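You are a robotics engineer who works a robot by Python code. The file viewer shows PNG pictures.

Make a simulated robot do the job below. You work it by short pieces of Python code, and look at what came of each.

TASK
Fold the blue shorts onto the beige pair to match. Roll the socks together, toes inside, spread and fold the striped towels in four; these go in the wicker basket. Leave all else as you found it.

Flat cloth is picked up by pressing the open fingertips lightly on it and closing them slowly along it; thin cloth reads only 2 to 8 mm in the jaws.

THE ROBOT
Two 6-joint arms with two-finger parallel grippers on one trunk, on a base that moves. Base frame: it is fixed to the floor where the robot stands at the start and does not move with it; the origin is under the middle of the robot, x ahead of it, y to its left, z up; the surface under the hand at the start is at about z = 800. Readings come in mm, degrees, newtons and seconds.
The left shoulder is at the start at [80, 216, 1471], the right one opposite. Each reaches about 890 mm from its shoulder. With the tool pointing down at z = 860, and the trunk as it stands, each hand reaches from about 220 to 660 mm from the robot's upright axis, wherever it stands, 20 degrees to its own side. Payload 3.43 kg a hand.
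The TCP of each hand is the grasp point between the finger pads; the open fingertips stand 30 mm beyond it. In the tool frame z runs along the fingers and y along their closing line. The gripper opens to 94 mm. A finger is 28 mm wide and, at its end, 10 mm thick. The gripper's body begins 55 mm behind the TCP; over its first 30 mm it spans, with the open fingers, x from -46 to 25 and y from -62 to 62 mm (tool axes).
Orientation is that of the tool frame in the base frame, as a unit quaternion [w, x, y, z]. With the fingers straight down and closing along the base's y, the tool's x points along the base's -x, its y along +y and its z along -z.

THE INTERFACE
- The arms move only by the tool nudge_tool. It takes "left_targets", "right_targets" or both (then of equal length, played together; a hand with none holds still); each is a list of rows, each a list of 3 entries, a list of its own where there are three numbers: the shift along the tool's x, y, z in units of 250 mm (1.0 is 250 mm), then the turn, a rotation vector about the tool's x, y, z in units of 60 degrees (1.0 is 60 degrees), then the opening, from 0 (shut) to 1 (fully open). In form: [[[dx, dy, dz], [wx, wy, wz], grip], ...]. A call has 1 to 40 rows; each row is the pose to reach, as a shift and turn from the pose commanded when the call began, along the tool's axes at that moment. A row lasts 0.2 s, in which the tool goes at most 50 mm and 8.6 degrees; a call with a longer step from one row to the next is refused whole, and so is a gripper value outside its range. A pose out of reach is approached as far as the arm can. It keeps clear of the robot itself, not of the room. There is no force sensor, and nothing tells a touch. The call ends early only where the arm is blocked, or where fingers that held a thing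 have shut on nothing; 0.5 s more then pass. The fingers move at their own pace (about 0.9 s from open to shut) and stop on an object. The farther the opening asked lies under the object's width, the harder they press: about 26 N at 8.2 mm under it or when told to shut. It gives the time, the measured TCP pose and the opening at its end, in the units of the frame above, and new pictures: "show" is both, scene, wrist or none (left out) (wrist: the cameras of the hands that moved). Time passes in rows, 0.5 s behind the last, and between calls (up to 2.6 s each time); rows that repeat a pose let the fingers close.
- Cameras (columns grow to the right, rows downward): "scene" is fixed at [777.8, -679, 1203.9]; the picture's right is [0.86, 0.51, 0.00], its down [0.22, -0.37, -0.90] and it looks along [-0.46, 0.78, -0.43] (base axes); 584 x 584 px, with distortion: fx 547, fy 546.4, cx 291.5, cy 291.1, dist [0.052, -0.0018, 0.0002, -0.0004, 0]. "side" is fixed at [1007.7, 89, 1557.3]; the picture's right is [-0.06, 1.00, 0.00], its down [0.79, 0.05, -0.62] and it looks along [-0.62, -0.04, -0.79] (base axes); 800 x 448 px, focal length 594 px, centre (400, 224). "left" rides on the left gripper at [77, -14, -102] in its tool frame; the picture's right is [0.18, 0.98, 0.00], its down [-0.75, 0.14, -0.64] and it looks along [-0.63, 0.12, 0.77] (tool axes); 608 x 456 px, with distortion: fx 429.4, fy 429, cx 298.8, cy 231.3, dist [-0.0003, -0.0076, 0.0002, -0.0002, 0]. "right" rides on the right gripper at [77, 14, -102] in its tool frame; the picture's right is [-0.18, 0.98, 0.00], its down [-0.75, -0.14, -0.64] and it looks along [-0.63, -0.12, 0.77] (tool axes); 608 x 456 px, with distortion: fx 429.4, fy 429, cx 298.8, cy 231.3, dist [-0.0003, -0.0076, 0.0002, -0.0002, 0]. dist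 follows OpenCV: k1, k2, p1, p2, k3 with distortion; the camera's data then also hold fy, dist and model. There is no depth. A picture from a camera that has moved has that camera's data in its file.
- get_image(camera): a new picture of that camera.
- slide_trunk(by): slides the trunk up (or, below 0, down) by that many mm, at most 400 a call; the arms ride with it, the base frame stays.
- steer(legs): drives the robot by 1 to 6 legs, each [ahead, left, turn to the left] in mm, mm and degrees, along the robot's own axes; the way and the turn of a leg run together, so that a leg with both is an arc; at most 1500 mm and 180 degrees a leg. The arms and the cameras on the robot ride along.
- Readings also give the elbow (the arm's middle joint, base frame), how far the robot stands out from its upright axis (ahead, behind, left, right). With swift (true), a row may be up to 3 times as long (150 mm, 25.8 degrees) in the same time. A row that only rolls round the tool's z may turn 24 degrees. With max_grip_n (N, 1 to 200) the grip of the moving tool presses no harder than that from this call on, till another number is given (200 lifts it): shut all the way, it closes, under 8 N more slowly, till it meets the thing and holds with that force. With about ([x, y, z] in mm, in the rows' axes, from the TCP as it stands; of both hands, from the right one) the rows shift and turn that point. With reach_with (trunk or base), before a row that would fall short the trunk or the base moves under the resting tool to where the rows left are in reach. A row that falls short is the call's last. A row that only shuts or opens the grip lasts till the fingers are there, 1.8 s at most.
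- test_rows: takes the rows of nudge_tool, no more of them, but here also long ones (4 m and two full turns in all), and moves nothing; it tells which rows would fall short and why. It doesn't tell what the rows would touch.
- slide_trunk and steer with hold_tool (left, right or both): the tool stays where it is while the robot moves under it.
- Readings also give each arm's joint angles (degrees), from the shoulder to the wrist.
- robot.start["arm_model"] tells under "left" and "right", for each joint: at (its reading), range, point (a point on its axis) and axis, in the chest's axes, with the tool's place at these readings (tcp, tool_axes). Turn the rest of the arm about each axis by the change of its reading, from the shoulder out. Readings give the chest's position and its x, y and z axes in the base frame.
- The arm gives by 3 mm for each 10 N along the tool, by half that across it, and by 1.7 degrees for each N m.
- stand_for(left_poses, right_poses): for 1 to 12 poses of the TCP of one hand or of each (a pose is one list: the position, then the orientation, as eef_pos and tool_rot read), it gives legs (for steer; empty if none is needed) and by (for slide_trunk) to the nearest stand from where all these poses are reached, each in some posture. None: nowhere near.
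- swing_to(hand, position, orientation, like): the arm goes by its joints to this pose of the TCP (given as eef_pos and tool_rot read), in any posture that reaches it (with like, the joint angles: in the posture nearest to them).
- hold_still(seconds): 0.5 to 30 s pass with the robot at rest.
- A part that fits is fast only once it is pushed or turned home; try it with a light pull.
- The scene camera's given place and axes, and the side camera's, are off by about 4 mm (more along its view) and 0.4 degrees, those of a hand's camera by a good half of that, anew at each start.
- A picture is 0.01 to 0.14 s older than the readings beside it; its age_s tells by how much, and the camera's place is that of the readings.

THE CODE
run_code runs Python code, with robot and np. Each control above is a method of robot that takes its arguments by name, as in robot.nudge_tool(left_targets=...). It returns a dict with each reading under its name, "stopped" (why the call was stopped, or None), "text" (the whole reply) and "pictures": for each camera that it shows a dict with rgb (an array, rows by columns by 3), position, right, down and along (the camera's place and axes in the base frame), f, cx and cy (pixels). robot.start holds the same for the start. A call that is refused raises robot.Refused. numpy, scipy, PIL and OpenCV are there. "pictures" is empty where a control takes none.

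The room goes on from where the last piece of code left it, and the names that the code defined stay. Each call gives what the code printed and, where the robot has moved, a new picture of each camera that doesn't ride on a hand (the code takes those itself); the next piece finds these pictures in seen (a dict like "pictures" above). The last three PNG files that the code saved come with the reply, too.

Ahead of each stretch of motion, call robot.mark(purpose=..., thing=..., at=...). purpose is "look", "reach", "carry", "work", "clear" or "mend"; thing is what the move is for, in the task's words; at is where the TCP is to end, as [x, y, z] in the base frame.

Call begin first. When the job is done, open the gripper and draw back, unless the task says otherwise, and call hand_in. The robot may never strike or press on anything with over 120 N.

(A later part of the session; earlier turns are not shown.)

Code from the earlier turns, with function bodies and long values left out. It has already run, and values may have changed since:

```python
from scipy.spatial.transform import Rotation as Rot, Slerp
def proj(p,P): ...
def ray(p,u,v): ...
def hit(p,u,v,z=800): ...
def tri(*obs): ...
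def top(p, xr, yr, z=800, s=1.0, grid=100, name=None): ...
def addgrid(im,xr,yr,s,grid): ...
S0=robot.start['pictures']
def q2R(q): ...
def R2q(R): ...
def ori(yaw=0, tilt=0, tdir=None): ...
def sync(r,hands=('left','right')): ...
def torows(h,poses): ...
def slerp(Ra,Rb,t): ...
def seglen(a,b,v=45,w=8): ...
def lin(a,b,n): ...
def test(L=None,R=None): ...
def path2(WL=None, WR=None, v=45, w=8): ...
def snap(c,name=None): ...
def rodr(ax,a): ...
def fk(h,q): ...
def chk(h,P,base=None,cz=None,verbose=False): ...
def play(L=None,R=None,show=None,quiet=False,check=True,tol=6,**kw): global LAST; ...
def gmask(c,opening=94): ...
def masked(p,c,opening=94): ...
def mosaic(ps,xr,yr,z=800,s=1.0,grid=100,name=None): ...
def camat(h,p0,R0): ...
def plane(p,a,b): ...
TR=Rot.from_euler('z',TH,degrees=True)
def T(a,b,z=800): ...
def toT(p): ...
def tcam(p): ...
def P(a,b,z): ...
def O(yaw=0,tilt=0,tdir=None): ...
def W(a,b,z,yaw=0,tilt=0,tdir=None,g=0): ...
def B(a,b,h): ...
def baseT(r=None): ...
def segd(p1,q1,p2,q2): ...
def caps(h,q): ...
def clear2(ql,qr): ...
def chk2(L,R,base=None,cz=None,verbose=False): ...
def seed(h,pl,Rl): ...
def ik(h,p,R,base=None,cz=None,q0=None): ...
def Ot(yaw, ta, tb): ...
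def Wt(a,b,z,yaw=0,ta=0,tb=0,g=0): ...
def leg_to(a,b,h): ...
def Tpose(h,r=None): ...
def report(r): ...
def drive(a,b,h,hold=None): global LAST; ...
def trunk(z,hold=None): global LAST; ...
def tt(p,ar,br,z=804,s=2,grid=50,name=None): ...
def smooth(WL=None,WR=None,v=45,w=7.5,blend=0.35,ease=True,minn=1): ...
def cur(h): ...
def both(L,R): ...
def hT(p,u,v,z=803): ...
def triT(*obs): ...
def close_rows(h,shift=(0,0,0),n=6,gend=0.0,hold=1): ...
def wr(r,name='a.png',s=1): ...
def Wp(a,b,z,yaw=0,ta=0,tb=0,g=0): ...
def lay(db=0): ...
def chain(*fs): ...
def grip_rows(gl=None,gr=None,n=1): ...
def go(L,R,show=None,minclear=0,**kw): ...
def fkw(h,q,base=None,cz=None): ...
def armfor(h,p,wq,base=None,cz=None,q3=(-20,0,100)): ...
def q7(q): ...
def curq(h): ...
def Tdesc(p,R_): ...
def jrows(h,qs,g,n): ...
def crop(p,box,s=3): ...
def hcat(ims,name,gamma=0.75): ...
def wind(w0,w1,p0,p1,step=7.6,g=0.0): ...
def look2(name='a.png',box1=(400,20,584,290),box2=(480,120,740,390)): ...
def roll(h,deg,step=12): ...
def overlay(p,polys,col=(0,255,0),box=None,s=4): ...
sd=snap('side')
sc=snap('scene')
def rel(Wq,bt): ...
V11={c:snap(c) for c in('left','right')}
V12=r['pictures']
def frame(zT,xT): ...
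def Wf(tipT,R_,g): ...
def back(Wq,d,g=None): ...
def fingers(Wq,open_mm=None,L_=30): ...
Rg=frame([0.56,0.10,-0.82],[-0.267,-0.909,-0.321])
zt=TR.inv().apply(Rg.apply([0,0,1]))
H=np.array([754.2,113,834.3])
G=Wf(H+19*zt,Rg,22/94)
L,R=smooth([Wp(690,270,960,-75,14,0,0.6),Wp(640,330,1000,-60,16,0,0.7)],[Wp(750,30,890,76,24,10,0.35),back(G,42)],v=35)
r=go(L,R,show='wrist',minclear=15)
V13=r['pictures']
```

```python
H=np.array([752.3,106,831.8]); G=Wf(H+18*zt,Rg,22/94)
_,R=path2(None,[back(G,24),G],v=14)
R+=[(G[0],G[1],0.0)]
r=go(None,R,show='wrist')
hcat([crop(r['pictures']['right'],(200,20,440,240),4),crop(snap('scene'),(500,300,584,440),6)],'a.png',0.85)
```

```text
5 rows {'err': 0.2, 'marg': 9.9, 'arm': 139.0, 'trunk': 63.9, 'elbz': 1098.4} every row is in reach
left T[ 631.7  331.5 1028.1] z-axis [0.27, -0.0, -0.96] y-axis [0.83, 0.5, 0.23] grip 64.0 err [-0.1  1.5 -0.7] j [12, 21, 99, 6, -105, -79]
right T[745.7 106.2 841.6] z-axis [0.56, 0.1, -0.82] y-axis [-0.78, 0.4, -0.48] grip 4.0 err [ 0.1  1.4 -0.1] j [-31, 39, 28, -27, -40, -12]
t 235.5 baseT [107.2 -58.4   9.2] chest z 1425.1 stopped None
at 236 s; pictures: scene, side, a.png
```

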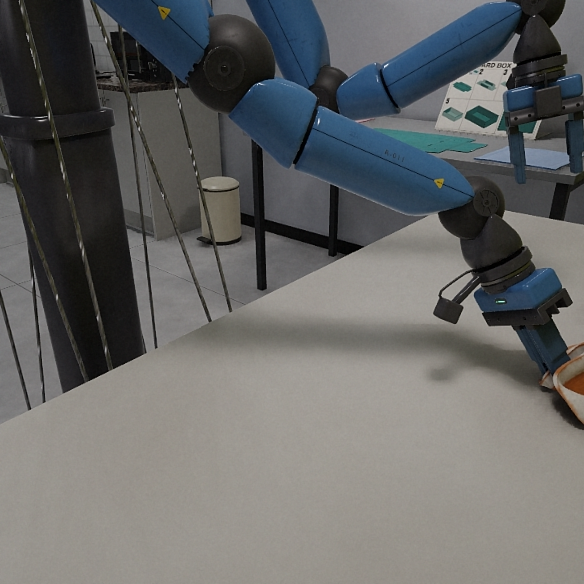

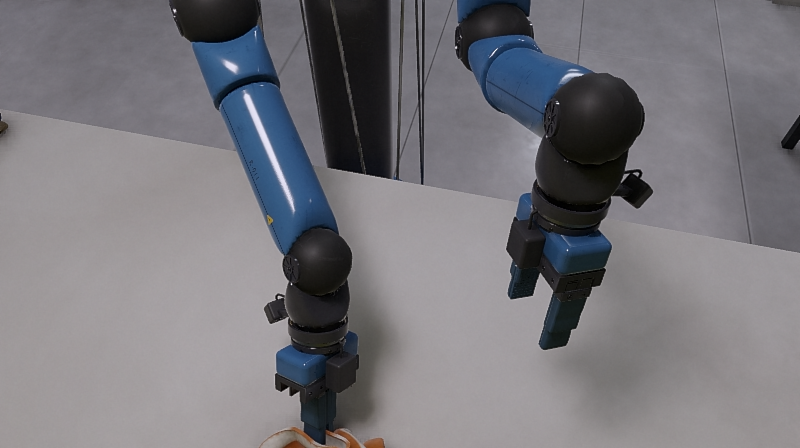

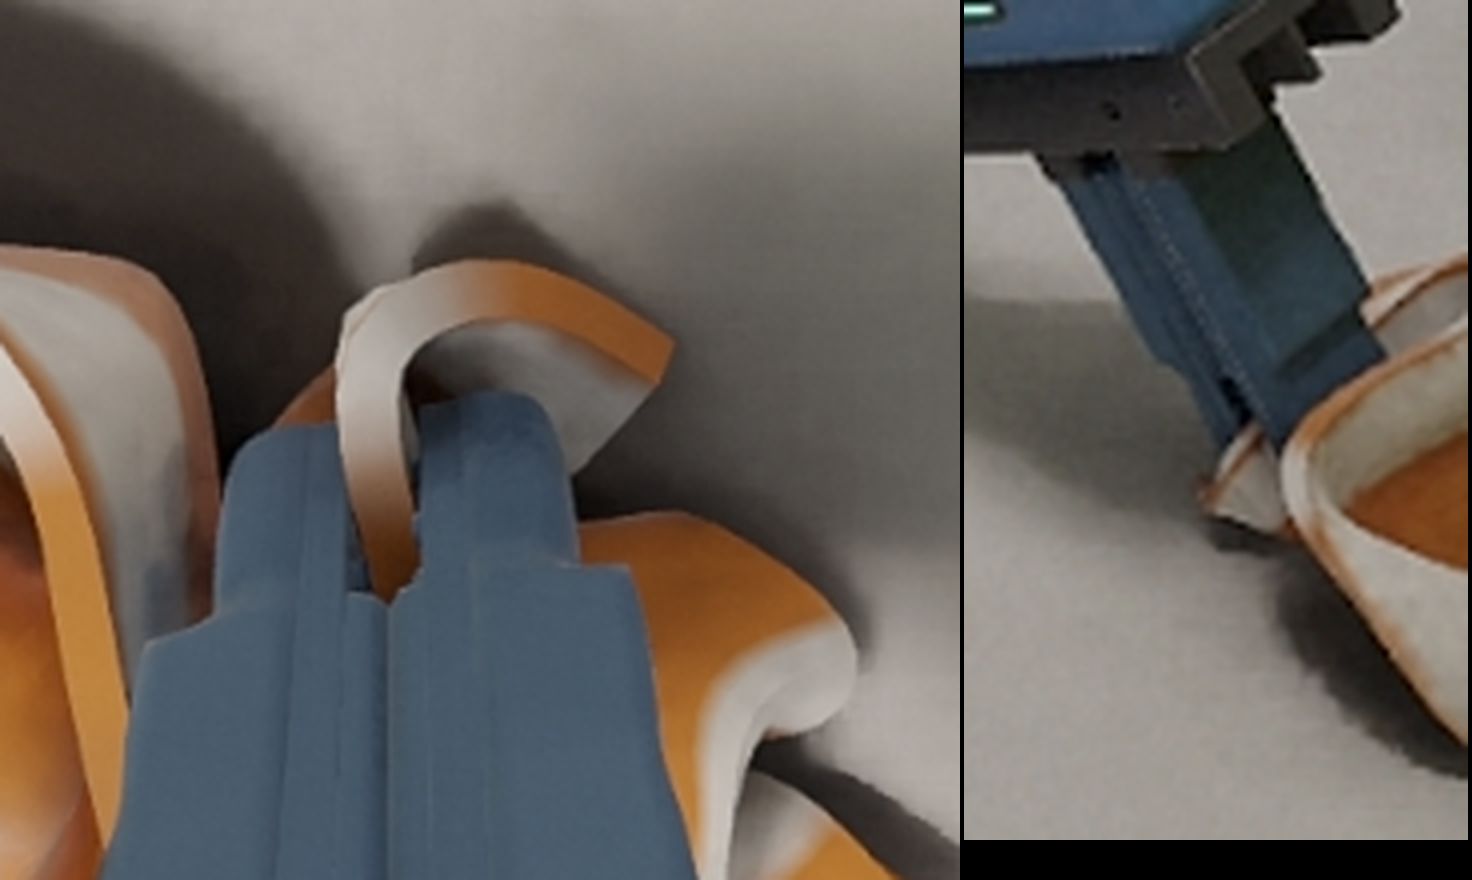

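```python
robot.mark(purpose='work',thing='striped towels',at=P(620,0,1290).tolist())
_,R=smooth(None,[Wp(760,90,960,85,36,5),Wp(700,30,1150,90,48,4),Wp(650,0,1280,90,62,0)],v=45)
r=go(None,R,minclear=15)
def fixed(b1=None,b2=None,s1=2,s2=2,name='a.png'):
    global sc,sd
    sc=snap('scene');sd=snap('side')
    hcat([crop(sc,b1 or (250,0,584,450),s1),crop(sd,b2 or (100,0,550,448),s2)],name,0.8)
fixed()
```

```text
12 rows {'err': 0.1, 'marg': 9.9, 'arm': 140.4, 'trunk': 54.1, 'elbz': 1098.4} every row is in reach
left T[ 631.7  331.5 1028. ] z-axis [0.27, -0.0, -0.96] y-axis [0.83, 0.5, 0.23] grip 64.0 err [-0.1  1.5 -0.8] j [12, 21, 99, 6, -105, -79]
right T[ 623.4    1.  1293.4] z-axis [0.88, -0.0, -0.47] y-axis [-0.47, 0.0, -0.88] grip 3.6 err [-0.1  1.  -0.7] j [-40, 25, 133, -43, -102, -73]
t 238.4 baseT [107.1 -58.5   9.2] chest z 1425.0 stopped None
at 239 s; pictures: scene, side, a.png
```

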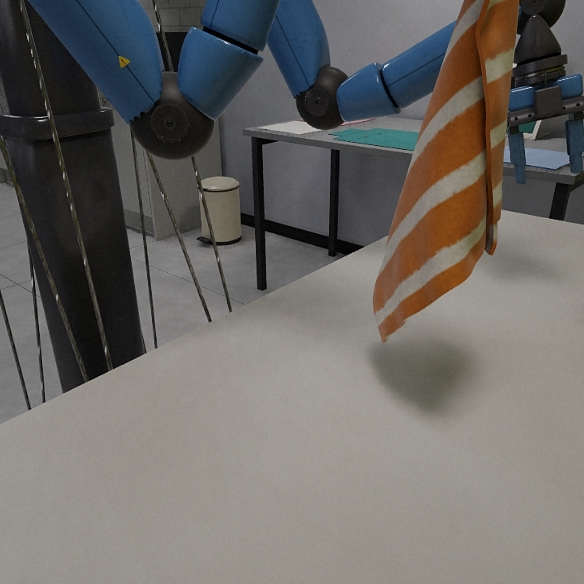

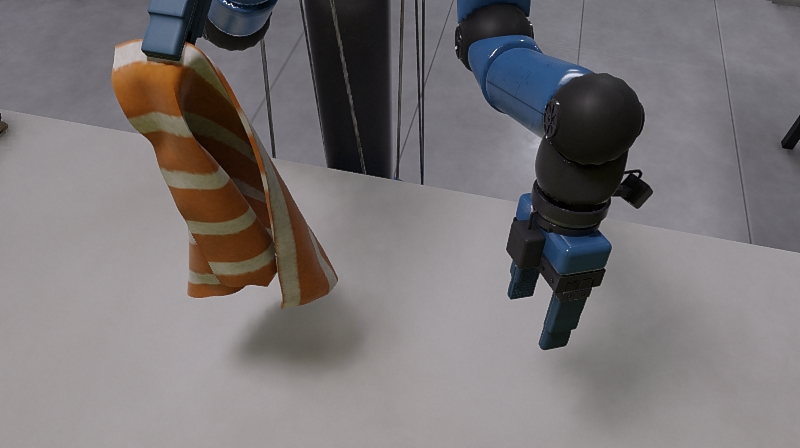

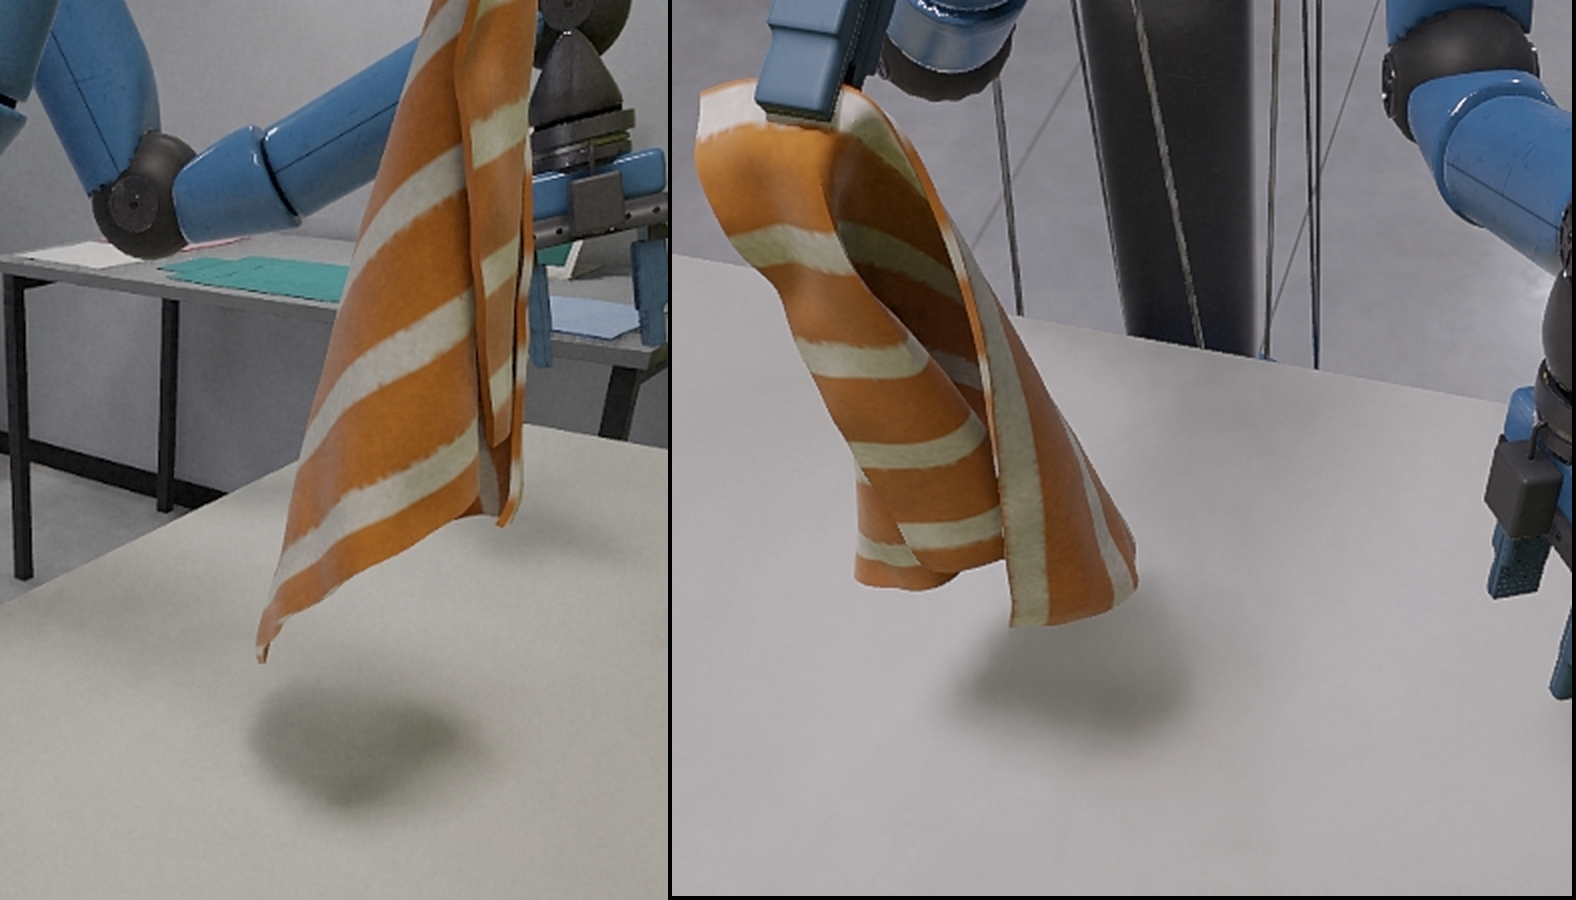

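```python
pl_=snap('left')
hcat([crop(sc,(450,150,530,280),7),crop(sd,(250,190,350,320),7)],'a.png',0.8)
hcat([crop(pl_,(0,0,608,340),2)],'b.png',0.8)
print('c2',triT((sd,269.5+100/7,307),(sc,492,254.5)))
print('c4',triT((sd,189,293),(sc,385,342)),'c3',triT((sd,268,286),(sc,490,217)))
```

```text
c2 (array([677.8,  58.7, 973.4]), array([0.5, 0.5]))
c4 (array([644.4, -92.7, 907.1]), array([7.5, 7.5])) c3 (array([ 676. ,   47.7, 1017.5]), array([3.2, 3.2]))
at 241 s; pictures: a.png, b.png
```

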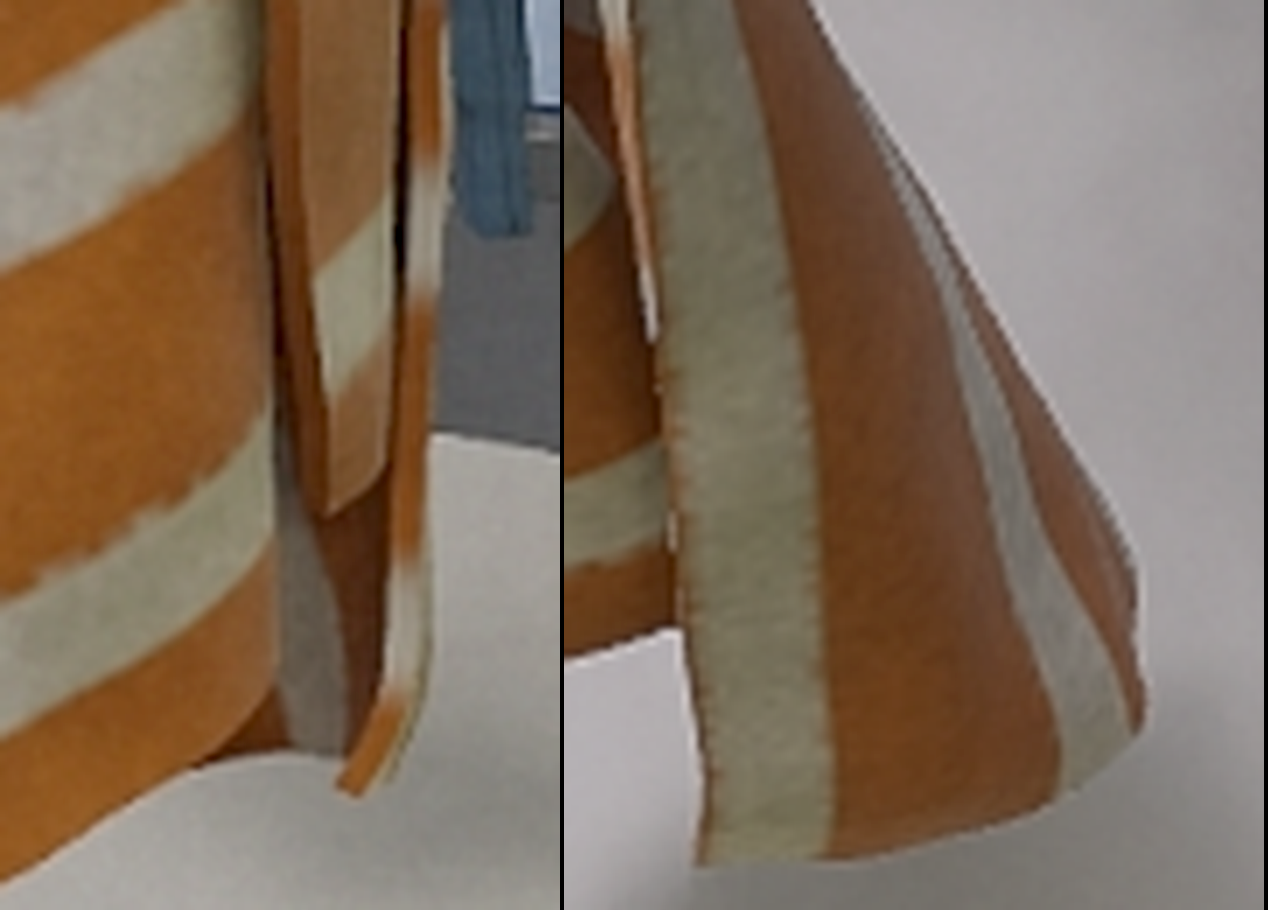

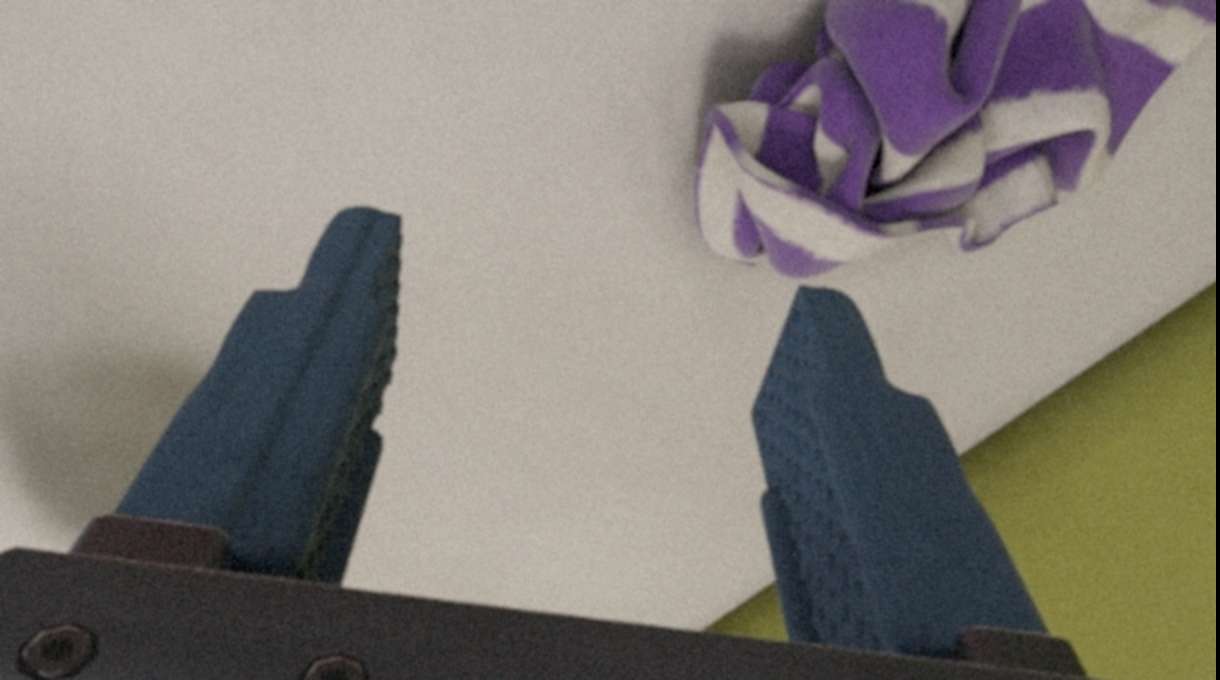

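```python
def Hz(tip,yaw,pitch=0,g=0.5,camdown=True):
    z=[np.cos(np.radians(yaw))*np.cos(np.radians(pitch)),np.sin(np.radians(yaw))*np.cos(np.radians(pitch)),np.sin(np.radians(pitch))]
    return Wf(tip,frame(z,[0,0,-1] if camdown else [0,0,1]),g)
lw=Hz([590,190,1000],-60,-10,0.55)
L,_=smooth([lw],None,w=8)
n=len(L)
p,R_,g=cur('right'); R=[(p,R_*Rot.from_euler('z',-165*t,degrees=True),g) for t in np.arange(1,n+1)/n]
print(n,ik('left',lw[0],lw[1])[:3])
r=go(L,R,minclear=15)
r=robot.hold_still(seconds=0.8); LAST=r
fixed()
```

```text
11 (array([ 25.5,   5.9,  85.7,  80.1, -94.9, -89.2]), np.float64(0.1637255486071155), np.float64(20.081411135522373))
11 rows {'err': 229.0, 'marg': 0.0, 'arm': 192.2, 'trunk': 54.1, 'elbz': 1068.5} right hand would fall short: row 7, 8, 9, 10, 11 (row 7: joint 6 at its end (1 is at the shoulder); short by 1.0 mm and 5.0 degrees; another posture of the arm reaches the last pose; with reach_with the robot looks for a place from which the rows are in reach)
Traceback (most recent call last):
  File "code84", line 10, in <module>
    r=go(L,R,minclear=15)
  File "code38", line 17, in go
    if 'every row' not in t['text'] or c['arm']<minclear: raise RuntimeError('not played')
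                                                          ^^^^^^^^^^^^^^^^^^^^^^^^^^^^^^^^
RuntimeError: not played
at 244 s; pictures: scene, side
```

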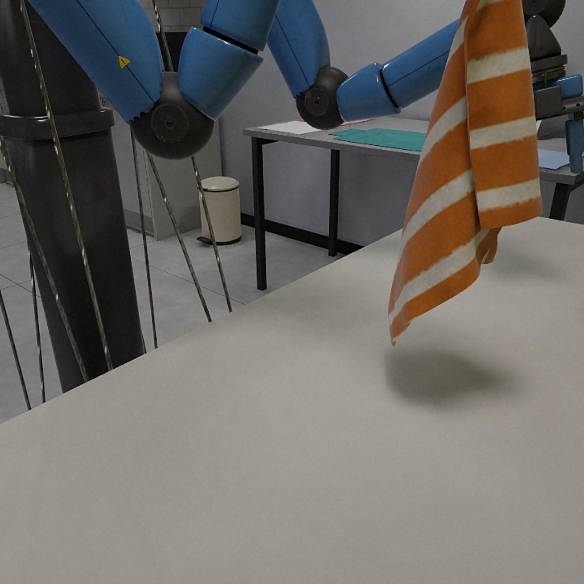

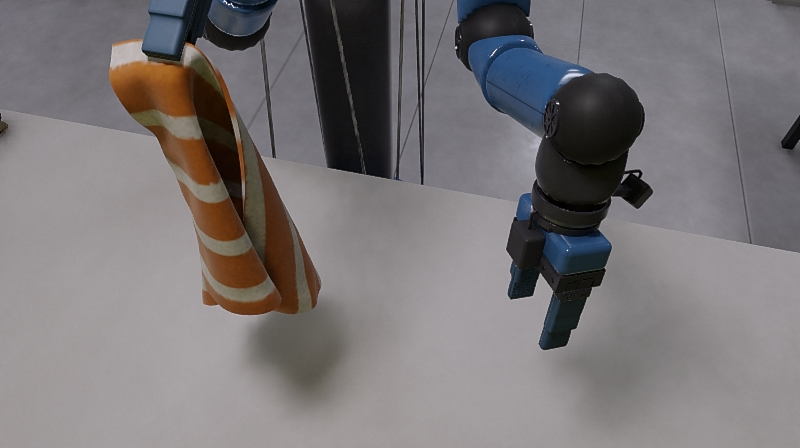

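```python
n=14
L=lin(cur('left'),lw,n)
p,R_,g=cur('right'); R=[(p,R_*Rot.from_euler('z',165*(3*t*t-2*t**3),degrees=True),g) for t in np.arange(1,n+1)/n]
r=go(L,R,minclear=15)
r=robot.hold_still(seconds=2.5); LAST=r
fixed()
hcat([crop(snap('left'),(0,0,608,340),2)],'b.png',0.8)
```

```text
14 rows {'err': 0.2, 'marg': 10.2, 'arm': 193.1, 'trunk': 54.1, 'elbz': 1068.5} every row is in reach
left T[ 575.4  217.2 1005. ] z-axis [0.49, -0.85, -0.17] y-axis [0.87, 0.5, -0.0] grip 52.0 err [ 0.2  1.6 -0.2] j [25, 6, 85, 80, -95, -89]
right T[ 624.3    1.3 1293.4] z-axis [0.88, -0.0, -0.47] y-axis [0.45, 0.26, 0.85] grip 3.8 err [ 0.8  1.3 -0.7] j [-40, 25, 132, -44, -102, 92]
t 250.2 baseT [107.1 -58.5   9.2] chest z 1425.1 stopped None
at 254 s; pictures: scene, side, a.png, b.png
```

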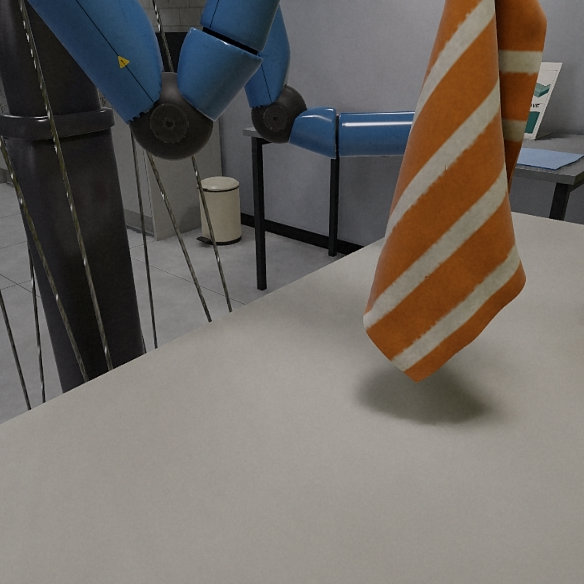

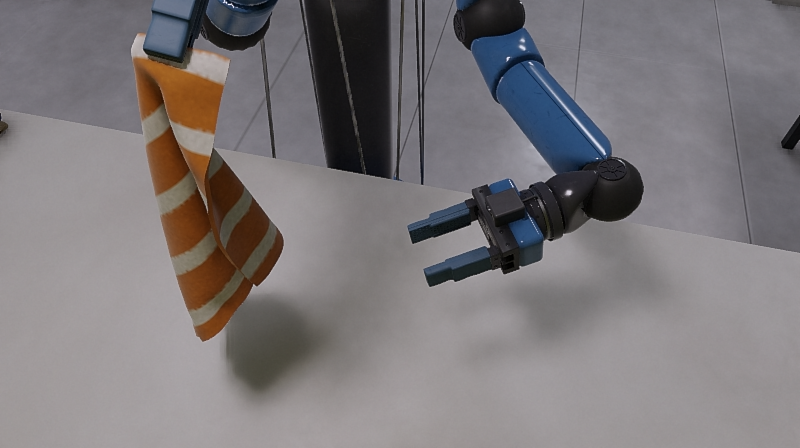

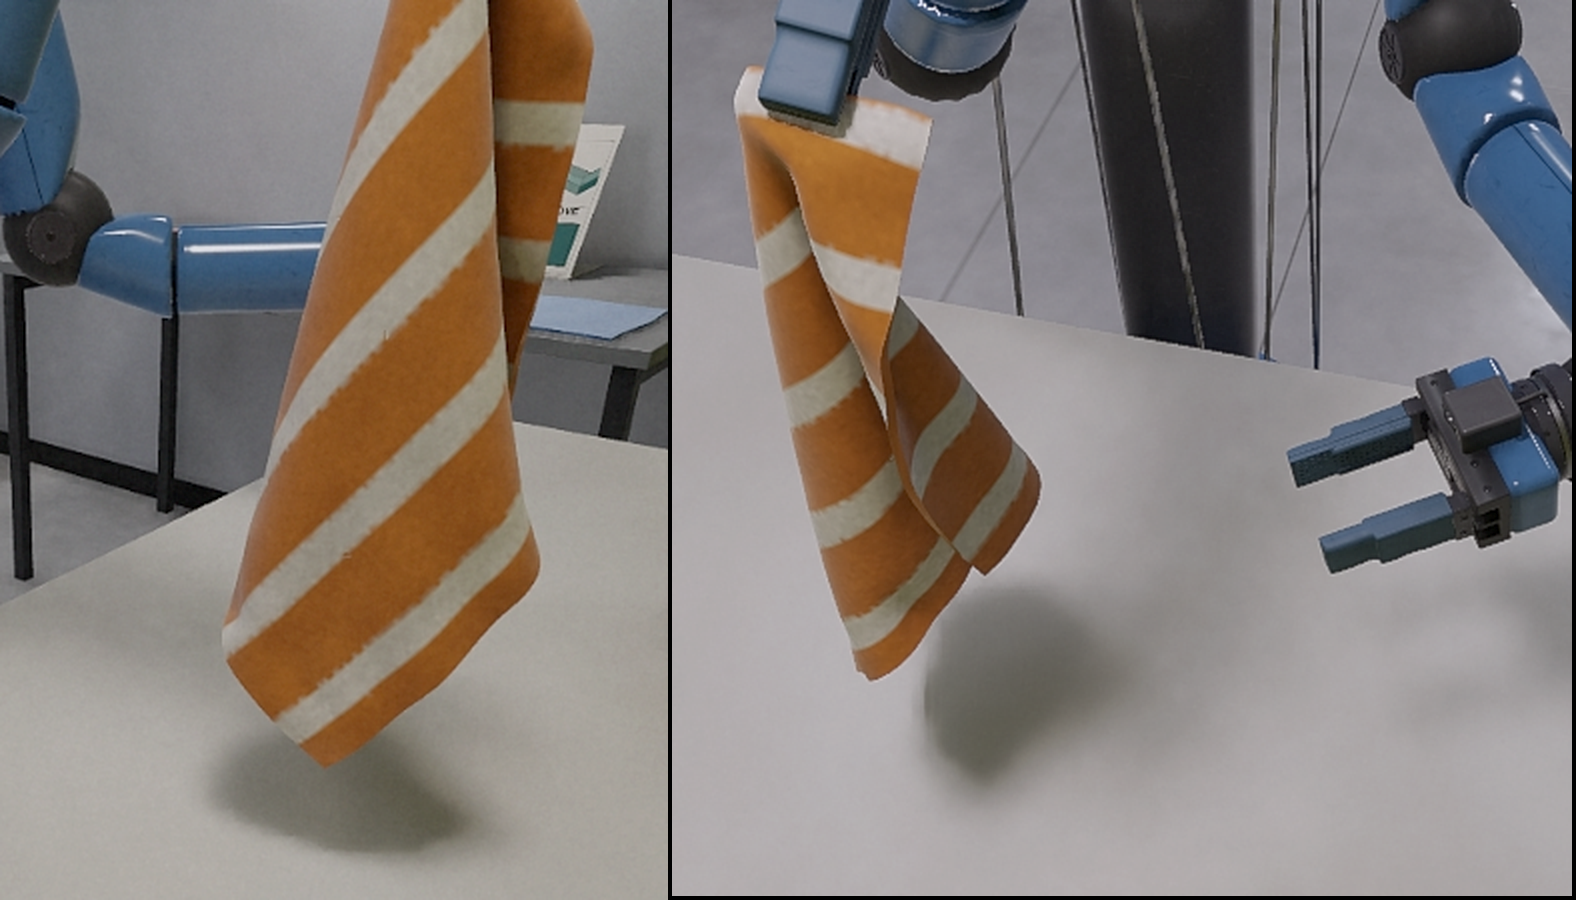

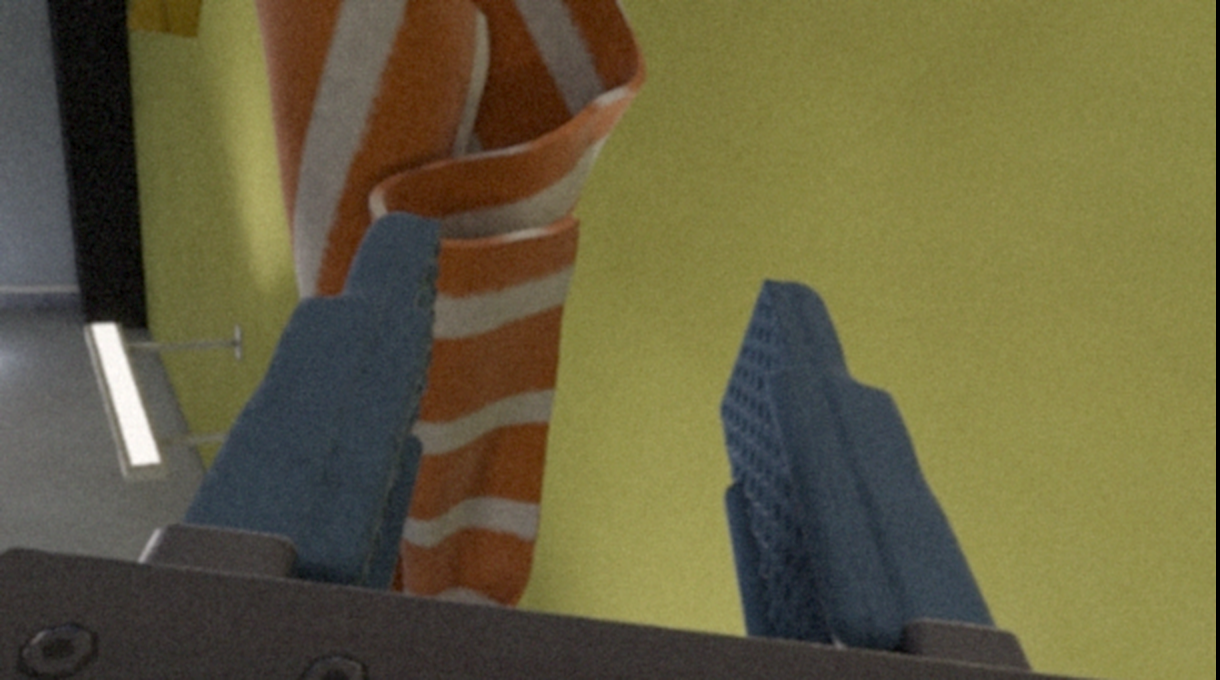

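```python
fixed()
hcat([snap('right')['rgb'],snap('left')['rgb']],'b.png',0.8)
print('c3',triT((sd,256,287),(snap('left'),288,109)),'c4',triT((sd,203,340),(sc,417,382)))
```

```text
c3 (array([ 685.4,   38.8, 1025.9]), array([2.9, 2.9])) c4 (array([677.7, -70.2, 858.1]), array([10.9, 10.9]))
at 258 s; pictures: a.png, b.png
```

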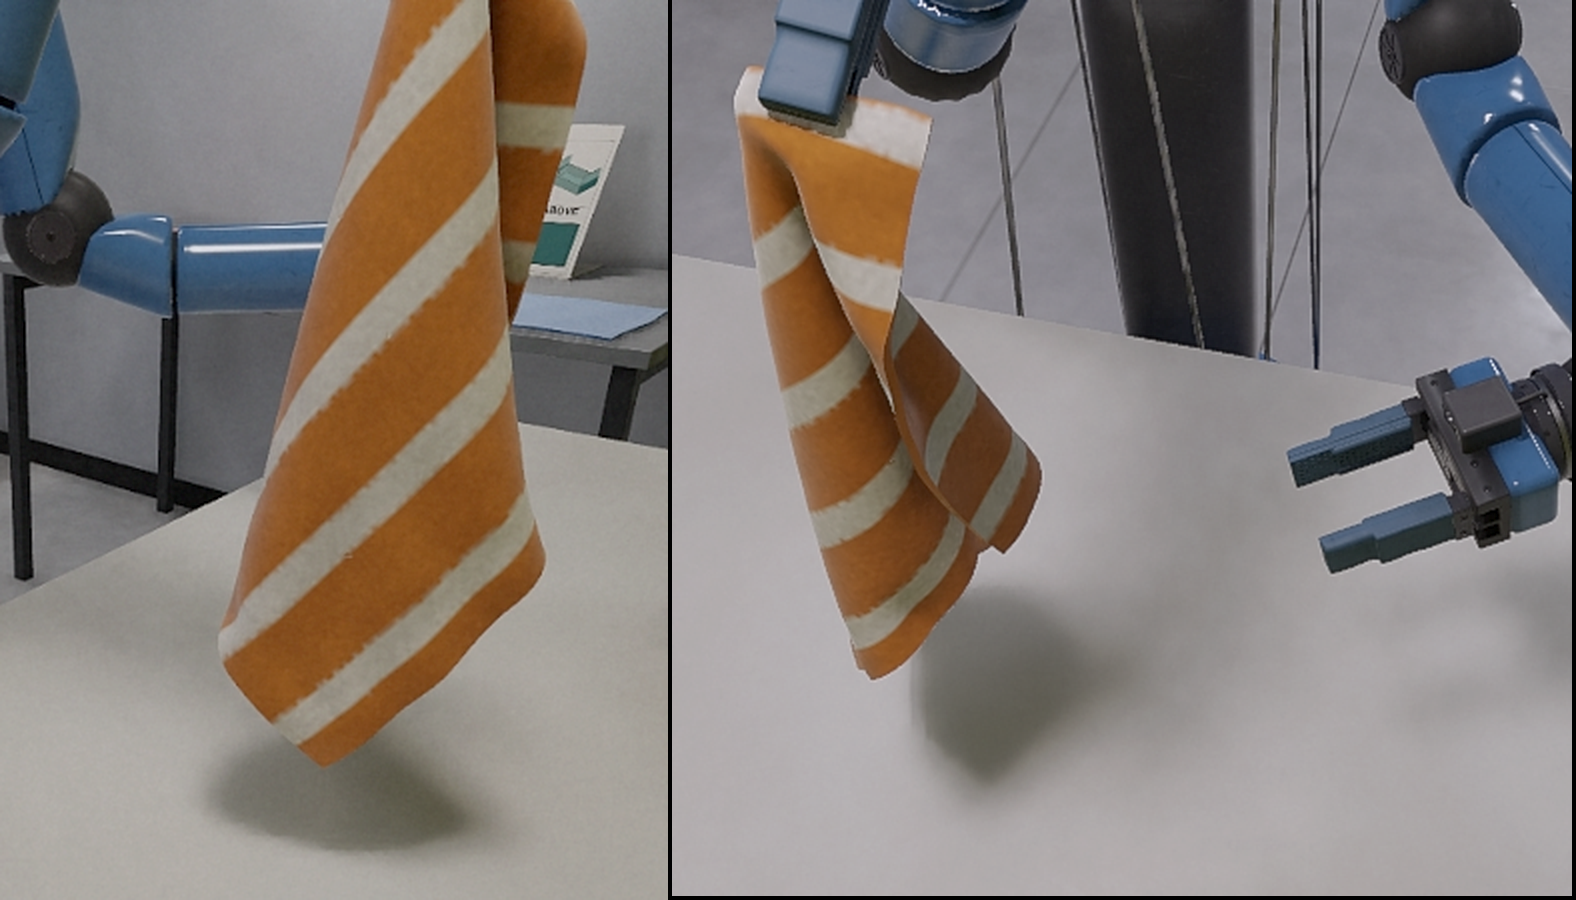

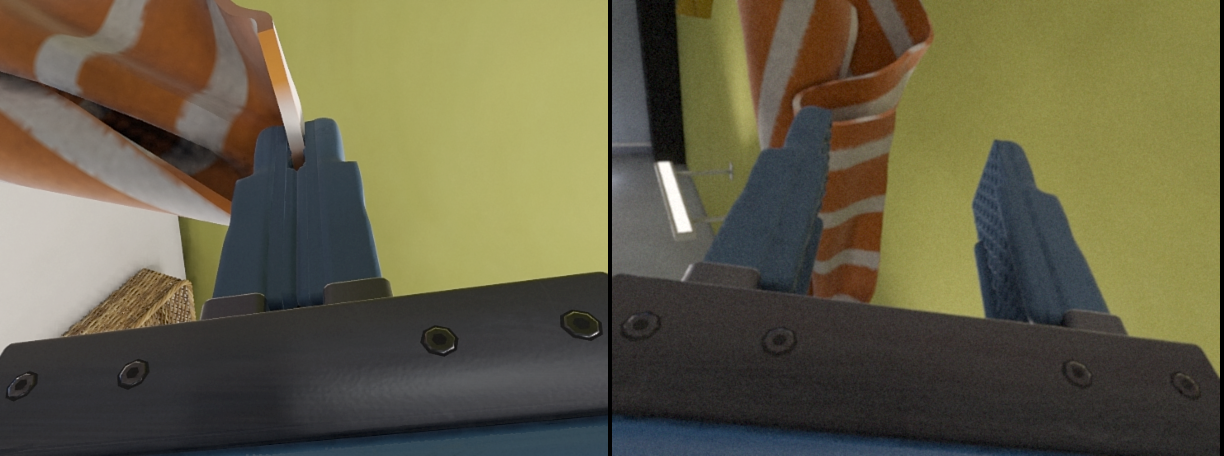

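```python
def tipof(Wq): return toT(Wq[0]+Wq[1].apply([0,0,30]))
def yawmove(h,tip1,dyaw,n):
    W0=cur(h); t0=tipof(W0); out=[]
    for t in np.arange(1,n+1)/n:
        s=3*t*t-2*t**3
        out.append(Wf(t0+(np.array(tip1)-t0)*s,Rot.from_euler('z',dyaw*s,degrees=True)*W0[1],W0[2]))
    return out
for tip1,dy in[((580,-60,1280),85),((560,-20,1280),85),((600,0,1280),80)]:
    R=yawmove('right',tip1,dy,16); q=curq('right')
    for w_ in R: q,e,m,_=ik('right',w_[0],w_[1],q0=q)
    print(tip1,q,round(e,1),m)
# final hold: fingers toward +b and down, camera up
for z,ta in[(1180,20),(1180,35),(1000,30),(830,50)]:
    R_=Rot.from_rotvec(TR.apply([0,-1,0])*np.radians(ta))*frame([0,np.sin(np.radians(50)),-np.cos(np.radians(50))],[0,0,1])
    print(z,ta,ik('right',*Wf([650,-180,z],R_,0)[:2],q0=q)[:3],ik('right',*Wf([650,-180,z],R_,0)[:2])[:3])
```

```text
(580, -60, 1280) [  10.6   24.7  132.6   75.2 -114.3   50.1] 0.0 0.6823873344973492
(560, -20, 1280) [   3.6   23.1  136.2   69.8 -112.4   52.9] 0.0 2.5760735651206943
(600, 0, 1280) [   0.2   25.3  131.4   61.7 -108.5   51.8] 0.0 6.476765659690244
1180 20 (array([  24.3,   20.6,  120.3,   63.8, -115. ,  109.3]), np.float64(12.006771509741165), np.float64(0.0)) (array([  24.3,   20.6,  120.3,   63.8, -115. ,  109.3]), np.float64(12.006771509741231), np.float64(0.0))
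1180 35 (array([  25.7,   14.4,  125.8,   62.2, -108.5,   95.8]), np.float64(0.0015873806434529819), np.float64(6.482085672439155)) (array([  25.7,   14.4,  125.8,   62.2, -108.5,   95.8]), np.float64(0.007730148316491201), np.float64(6.480874811654289))
1000 30 (array([ 25.2,   2.9, 105.6,  55.9, -94.8,  72.1]), np.float64(0.021306347386736885), np.float64(20.185172582057604)) (array([ 25.2,   2.9, 105.6,  55.9, -94.8,  72.1]), np.float64(0.0005456604893146775), np.float64(20.18493401038434))
830 50 (array([ 27.1,   0.6,  70.9,  70.2, -69.4,  21.1]), np.float64(0.03822636602903885), np.float64(45.6106945648385)) (array([ 27.1,   0.6,  70.9,  70.2, -69.4,  21. ]), np.float64(0.004226339159303802), np.float64(45.6084371328553))
at 258 s; pictures: none, as the robot has not moved
```

```python
R=yawmove('right',(610,-10,1280),80,16)
r=go(None,R,minclear=15)
r=robot.hold_still(seconds=2); LAST=r
fixed(); pl_=snap('left')
hcat([crop(pl_,(0,0,608,340),2)],'b.png',0.8)
```

```text
16 rows {'err': 0.2, 'marg': 2.3, 'arm': 215.2, 'trunk': 54.5, 'elbz': 1068.6} every row is in reach
left T[ 575.4  217.2 1005.1] z-axis [0.49, -0.85, -0.18] y-axis [0.87, 0.5, -0.0] grip 52.0 err [ 0.2  1.6 -0.1] j [25, 6, 86, 80, -95, -89]
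right T[ 605.9  -35.2 1293.2] z-axis [0.15, 0.87, -0.47] y-axis [-0.18, 0.5, 0.85] grip 3.8 err [ 0.5  0.9 -0.9] j [2, 26, 130, 63, -109, 50]
t 262.3 baseT [107.2 -58.4   9.2] chest z 1425.1 stopped None
at 266 s; pictures: scene, side, a.png, b.png
```

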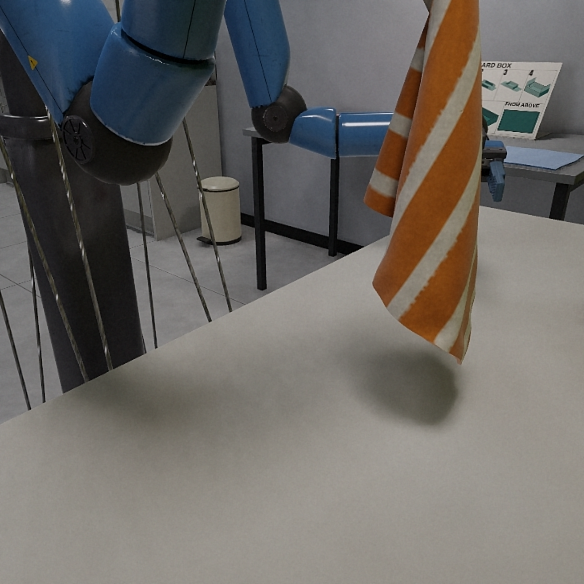

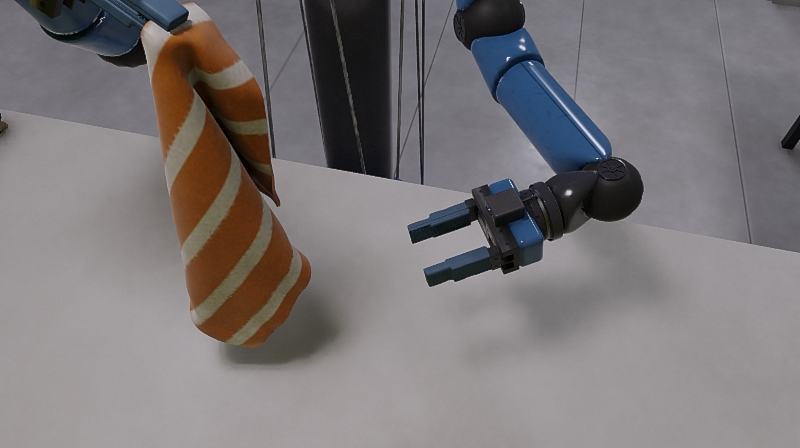

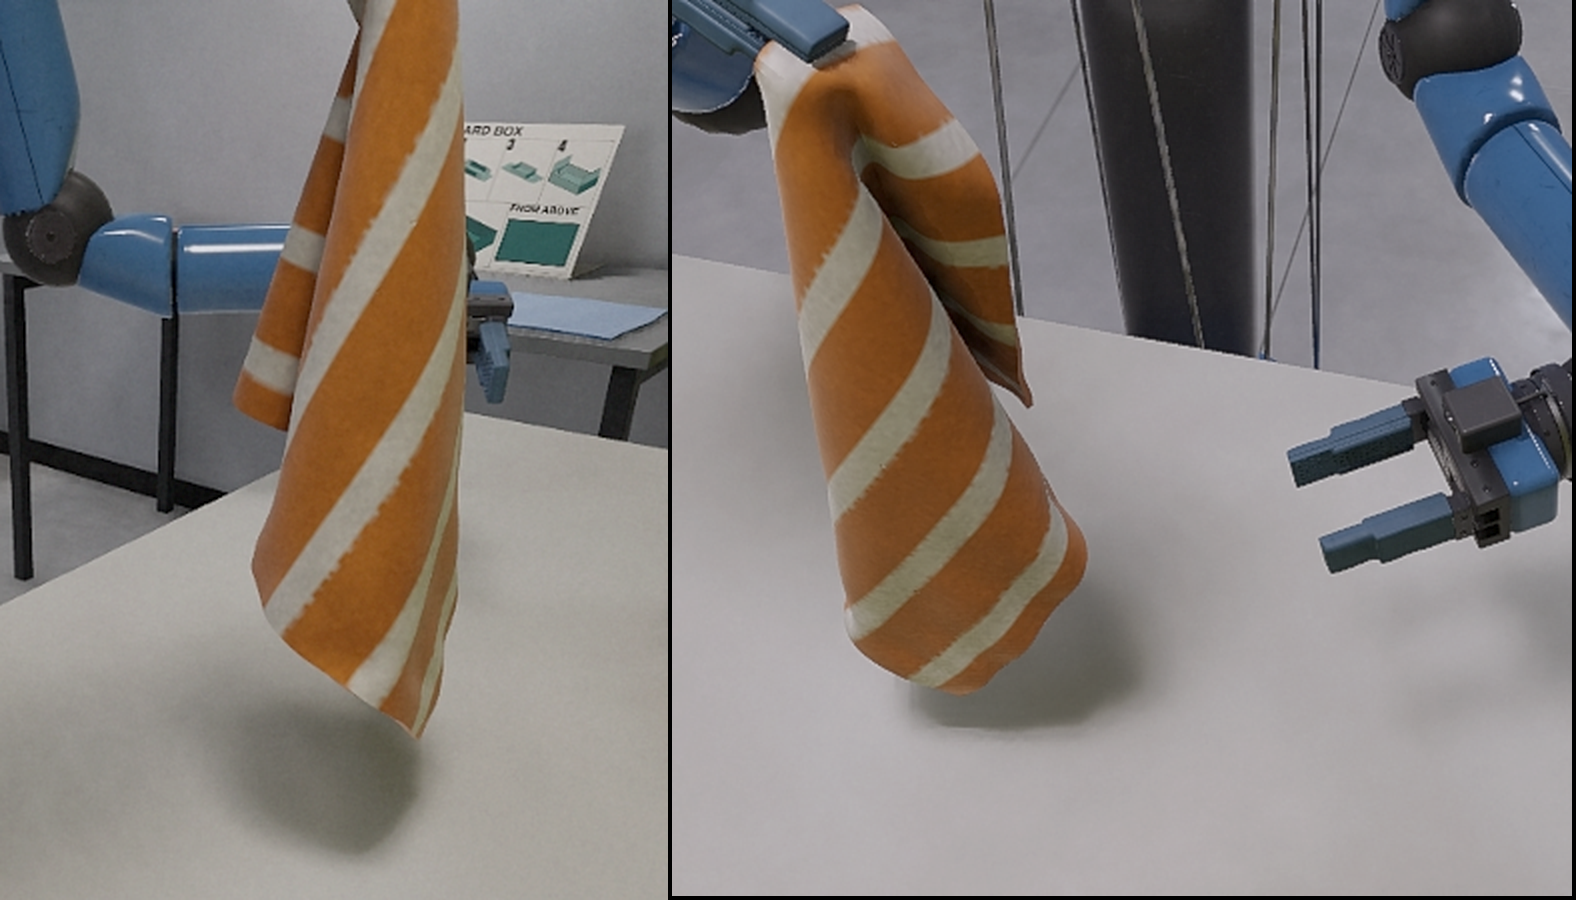

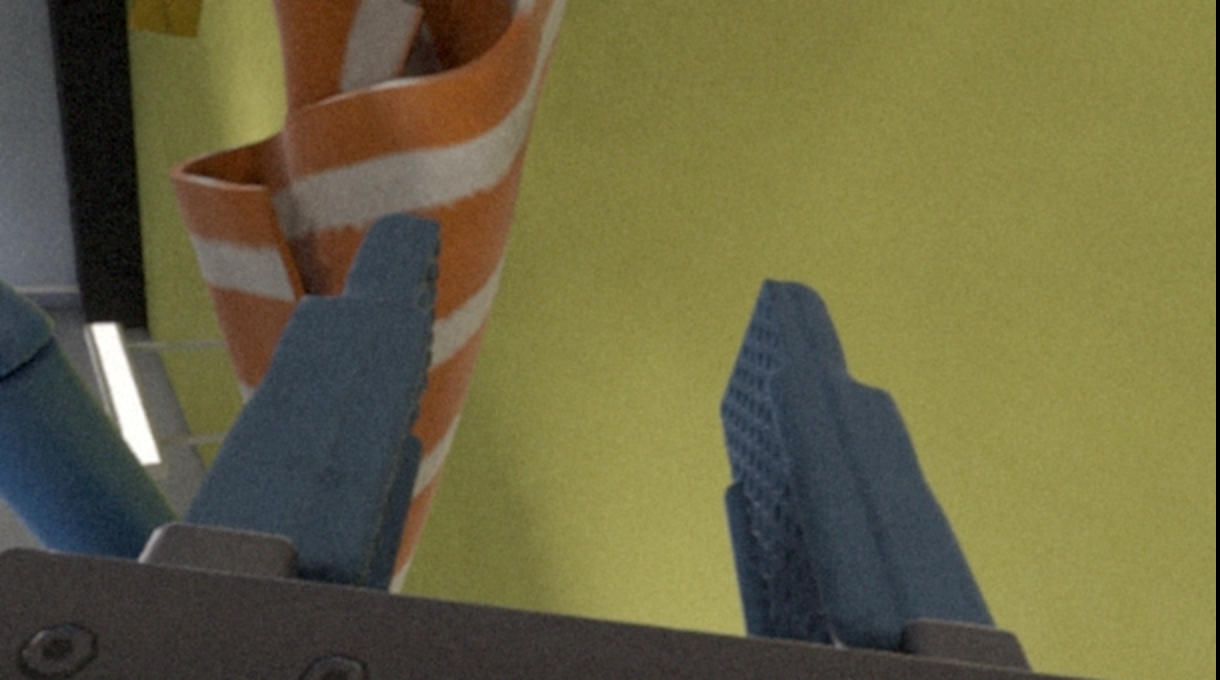

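```python
fixed(); pl_=snap('left')
hcat([crop(sd,(220,110,310,230),7),crop(pl_,(70,60,190,180),7),crop(sc,(350,150,430,240),7)],'a.png',0.8)
```

```text
at 266 s; pictures: none, as the robot has not moved
```

View /workdir/runs/start0/a.png

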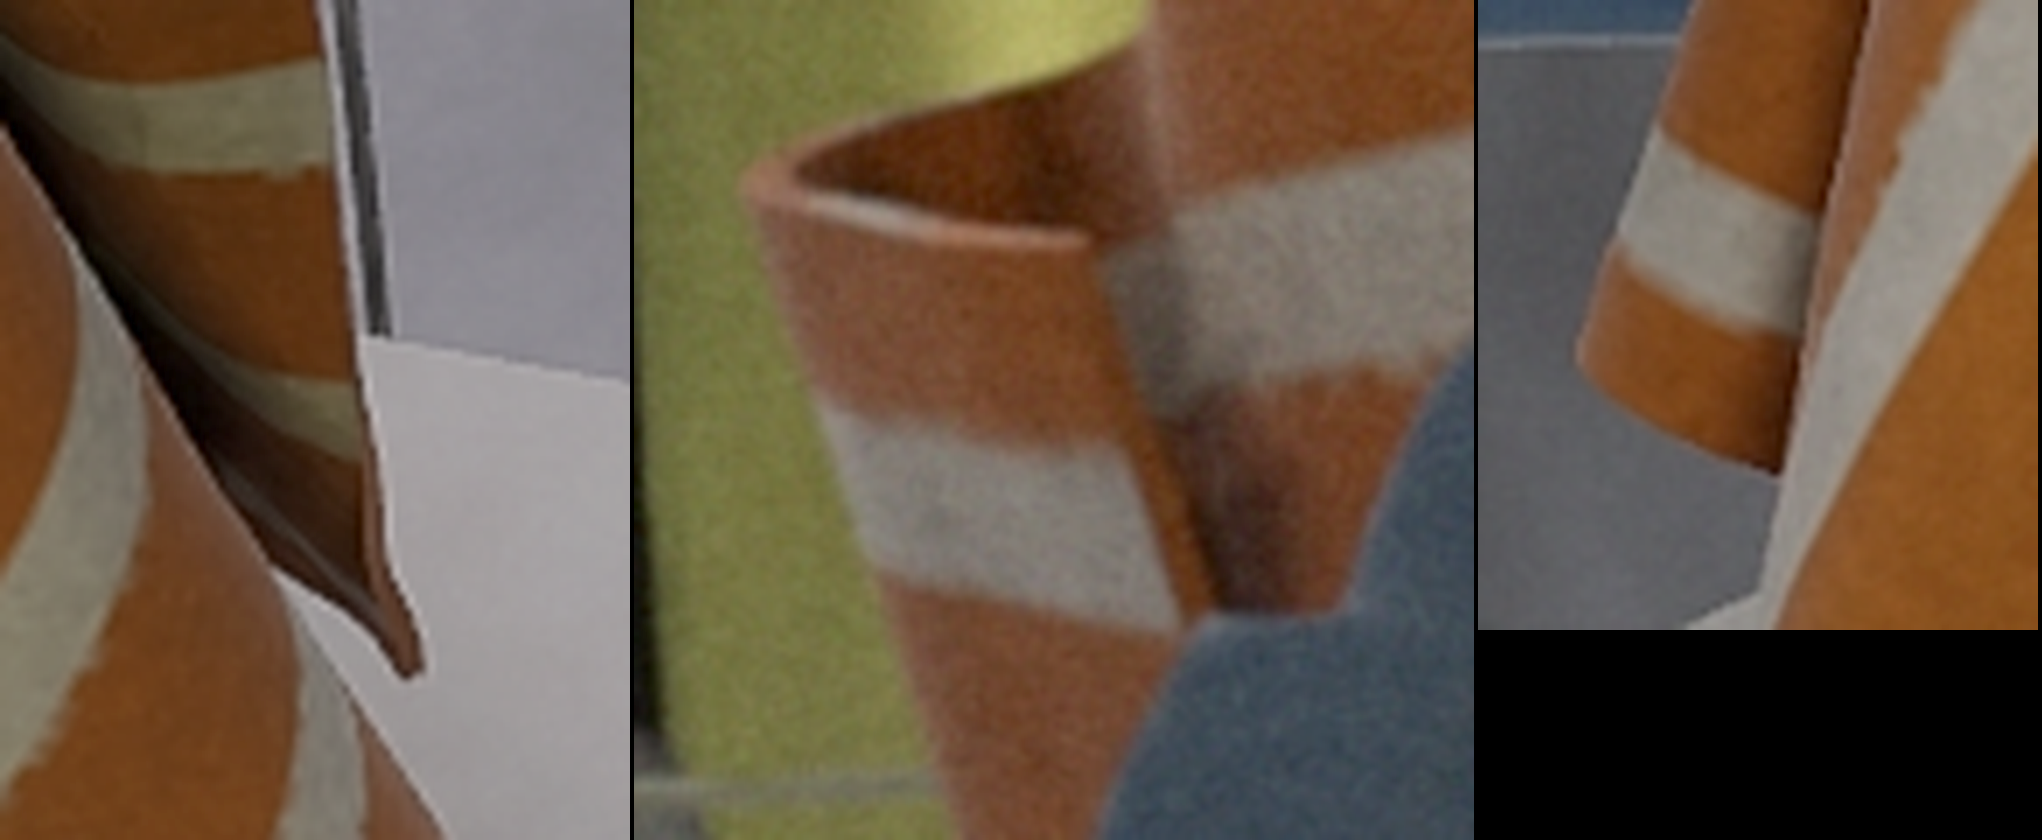

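```python
def cp(box,s,x,y,xoff=0): return (box[0]+(x-xoff)/s-0.5,box[1]+y/s-0.5)
bs_=(220,110);bl_=(70,60);bc_=(350,150)
c3=triT((sd,*cp(bs_,7,412,676)),(pl_,*cp(bl_,7,1095,242,634))); print('corner',c3)
e1=triT((sd,*cp(bs_,7,365,462)),(pl_,*cp(bl_,7,1130,450,634))); print('edge stripe low',e1)
e2=triT((sd,*cp(bs_,7,358,382)),(pl_,*cp(bl_,7,1180,632,634))); print('edge stripe high',e2)
f1=triT((sc,*cp(bc_,7,1580,355,1478)),(pl_,*cp(bl_,7,745,185,634))); print('fold',f1)
```

```text
corner (array([ 577.6,   23. , 1025.2]), array([0.5, 0.5]))
edge stripe low (array([ 573.5,   16. , 1054.4]), array([11.3, 11.3]))
edge stripe high (array([ 576.3,   18.6, 1073.6]), array([13.4, 13.4]))
fold (array([ 555.2,  -21.6, 1032.4]), array([1.1, 1.1]))
at 266 s; pictures: none, as the robot has not moved
```

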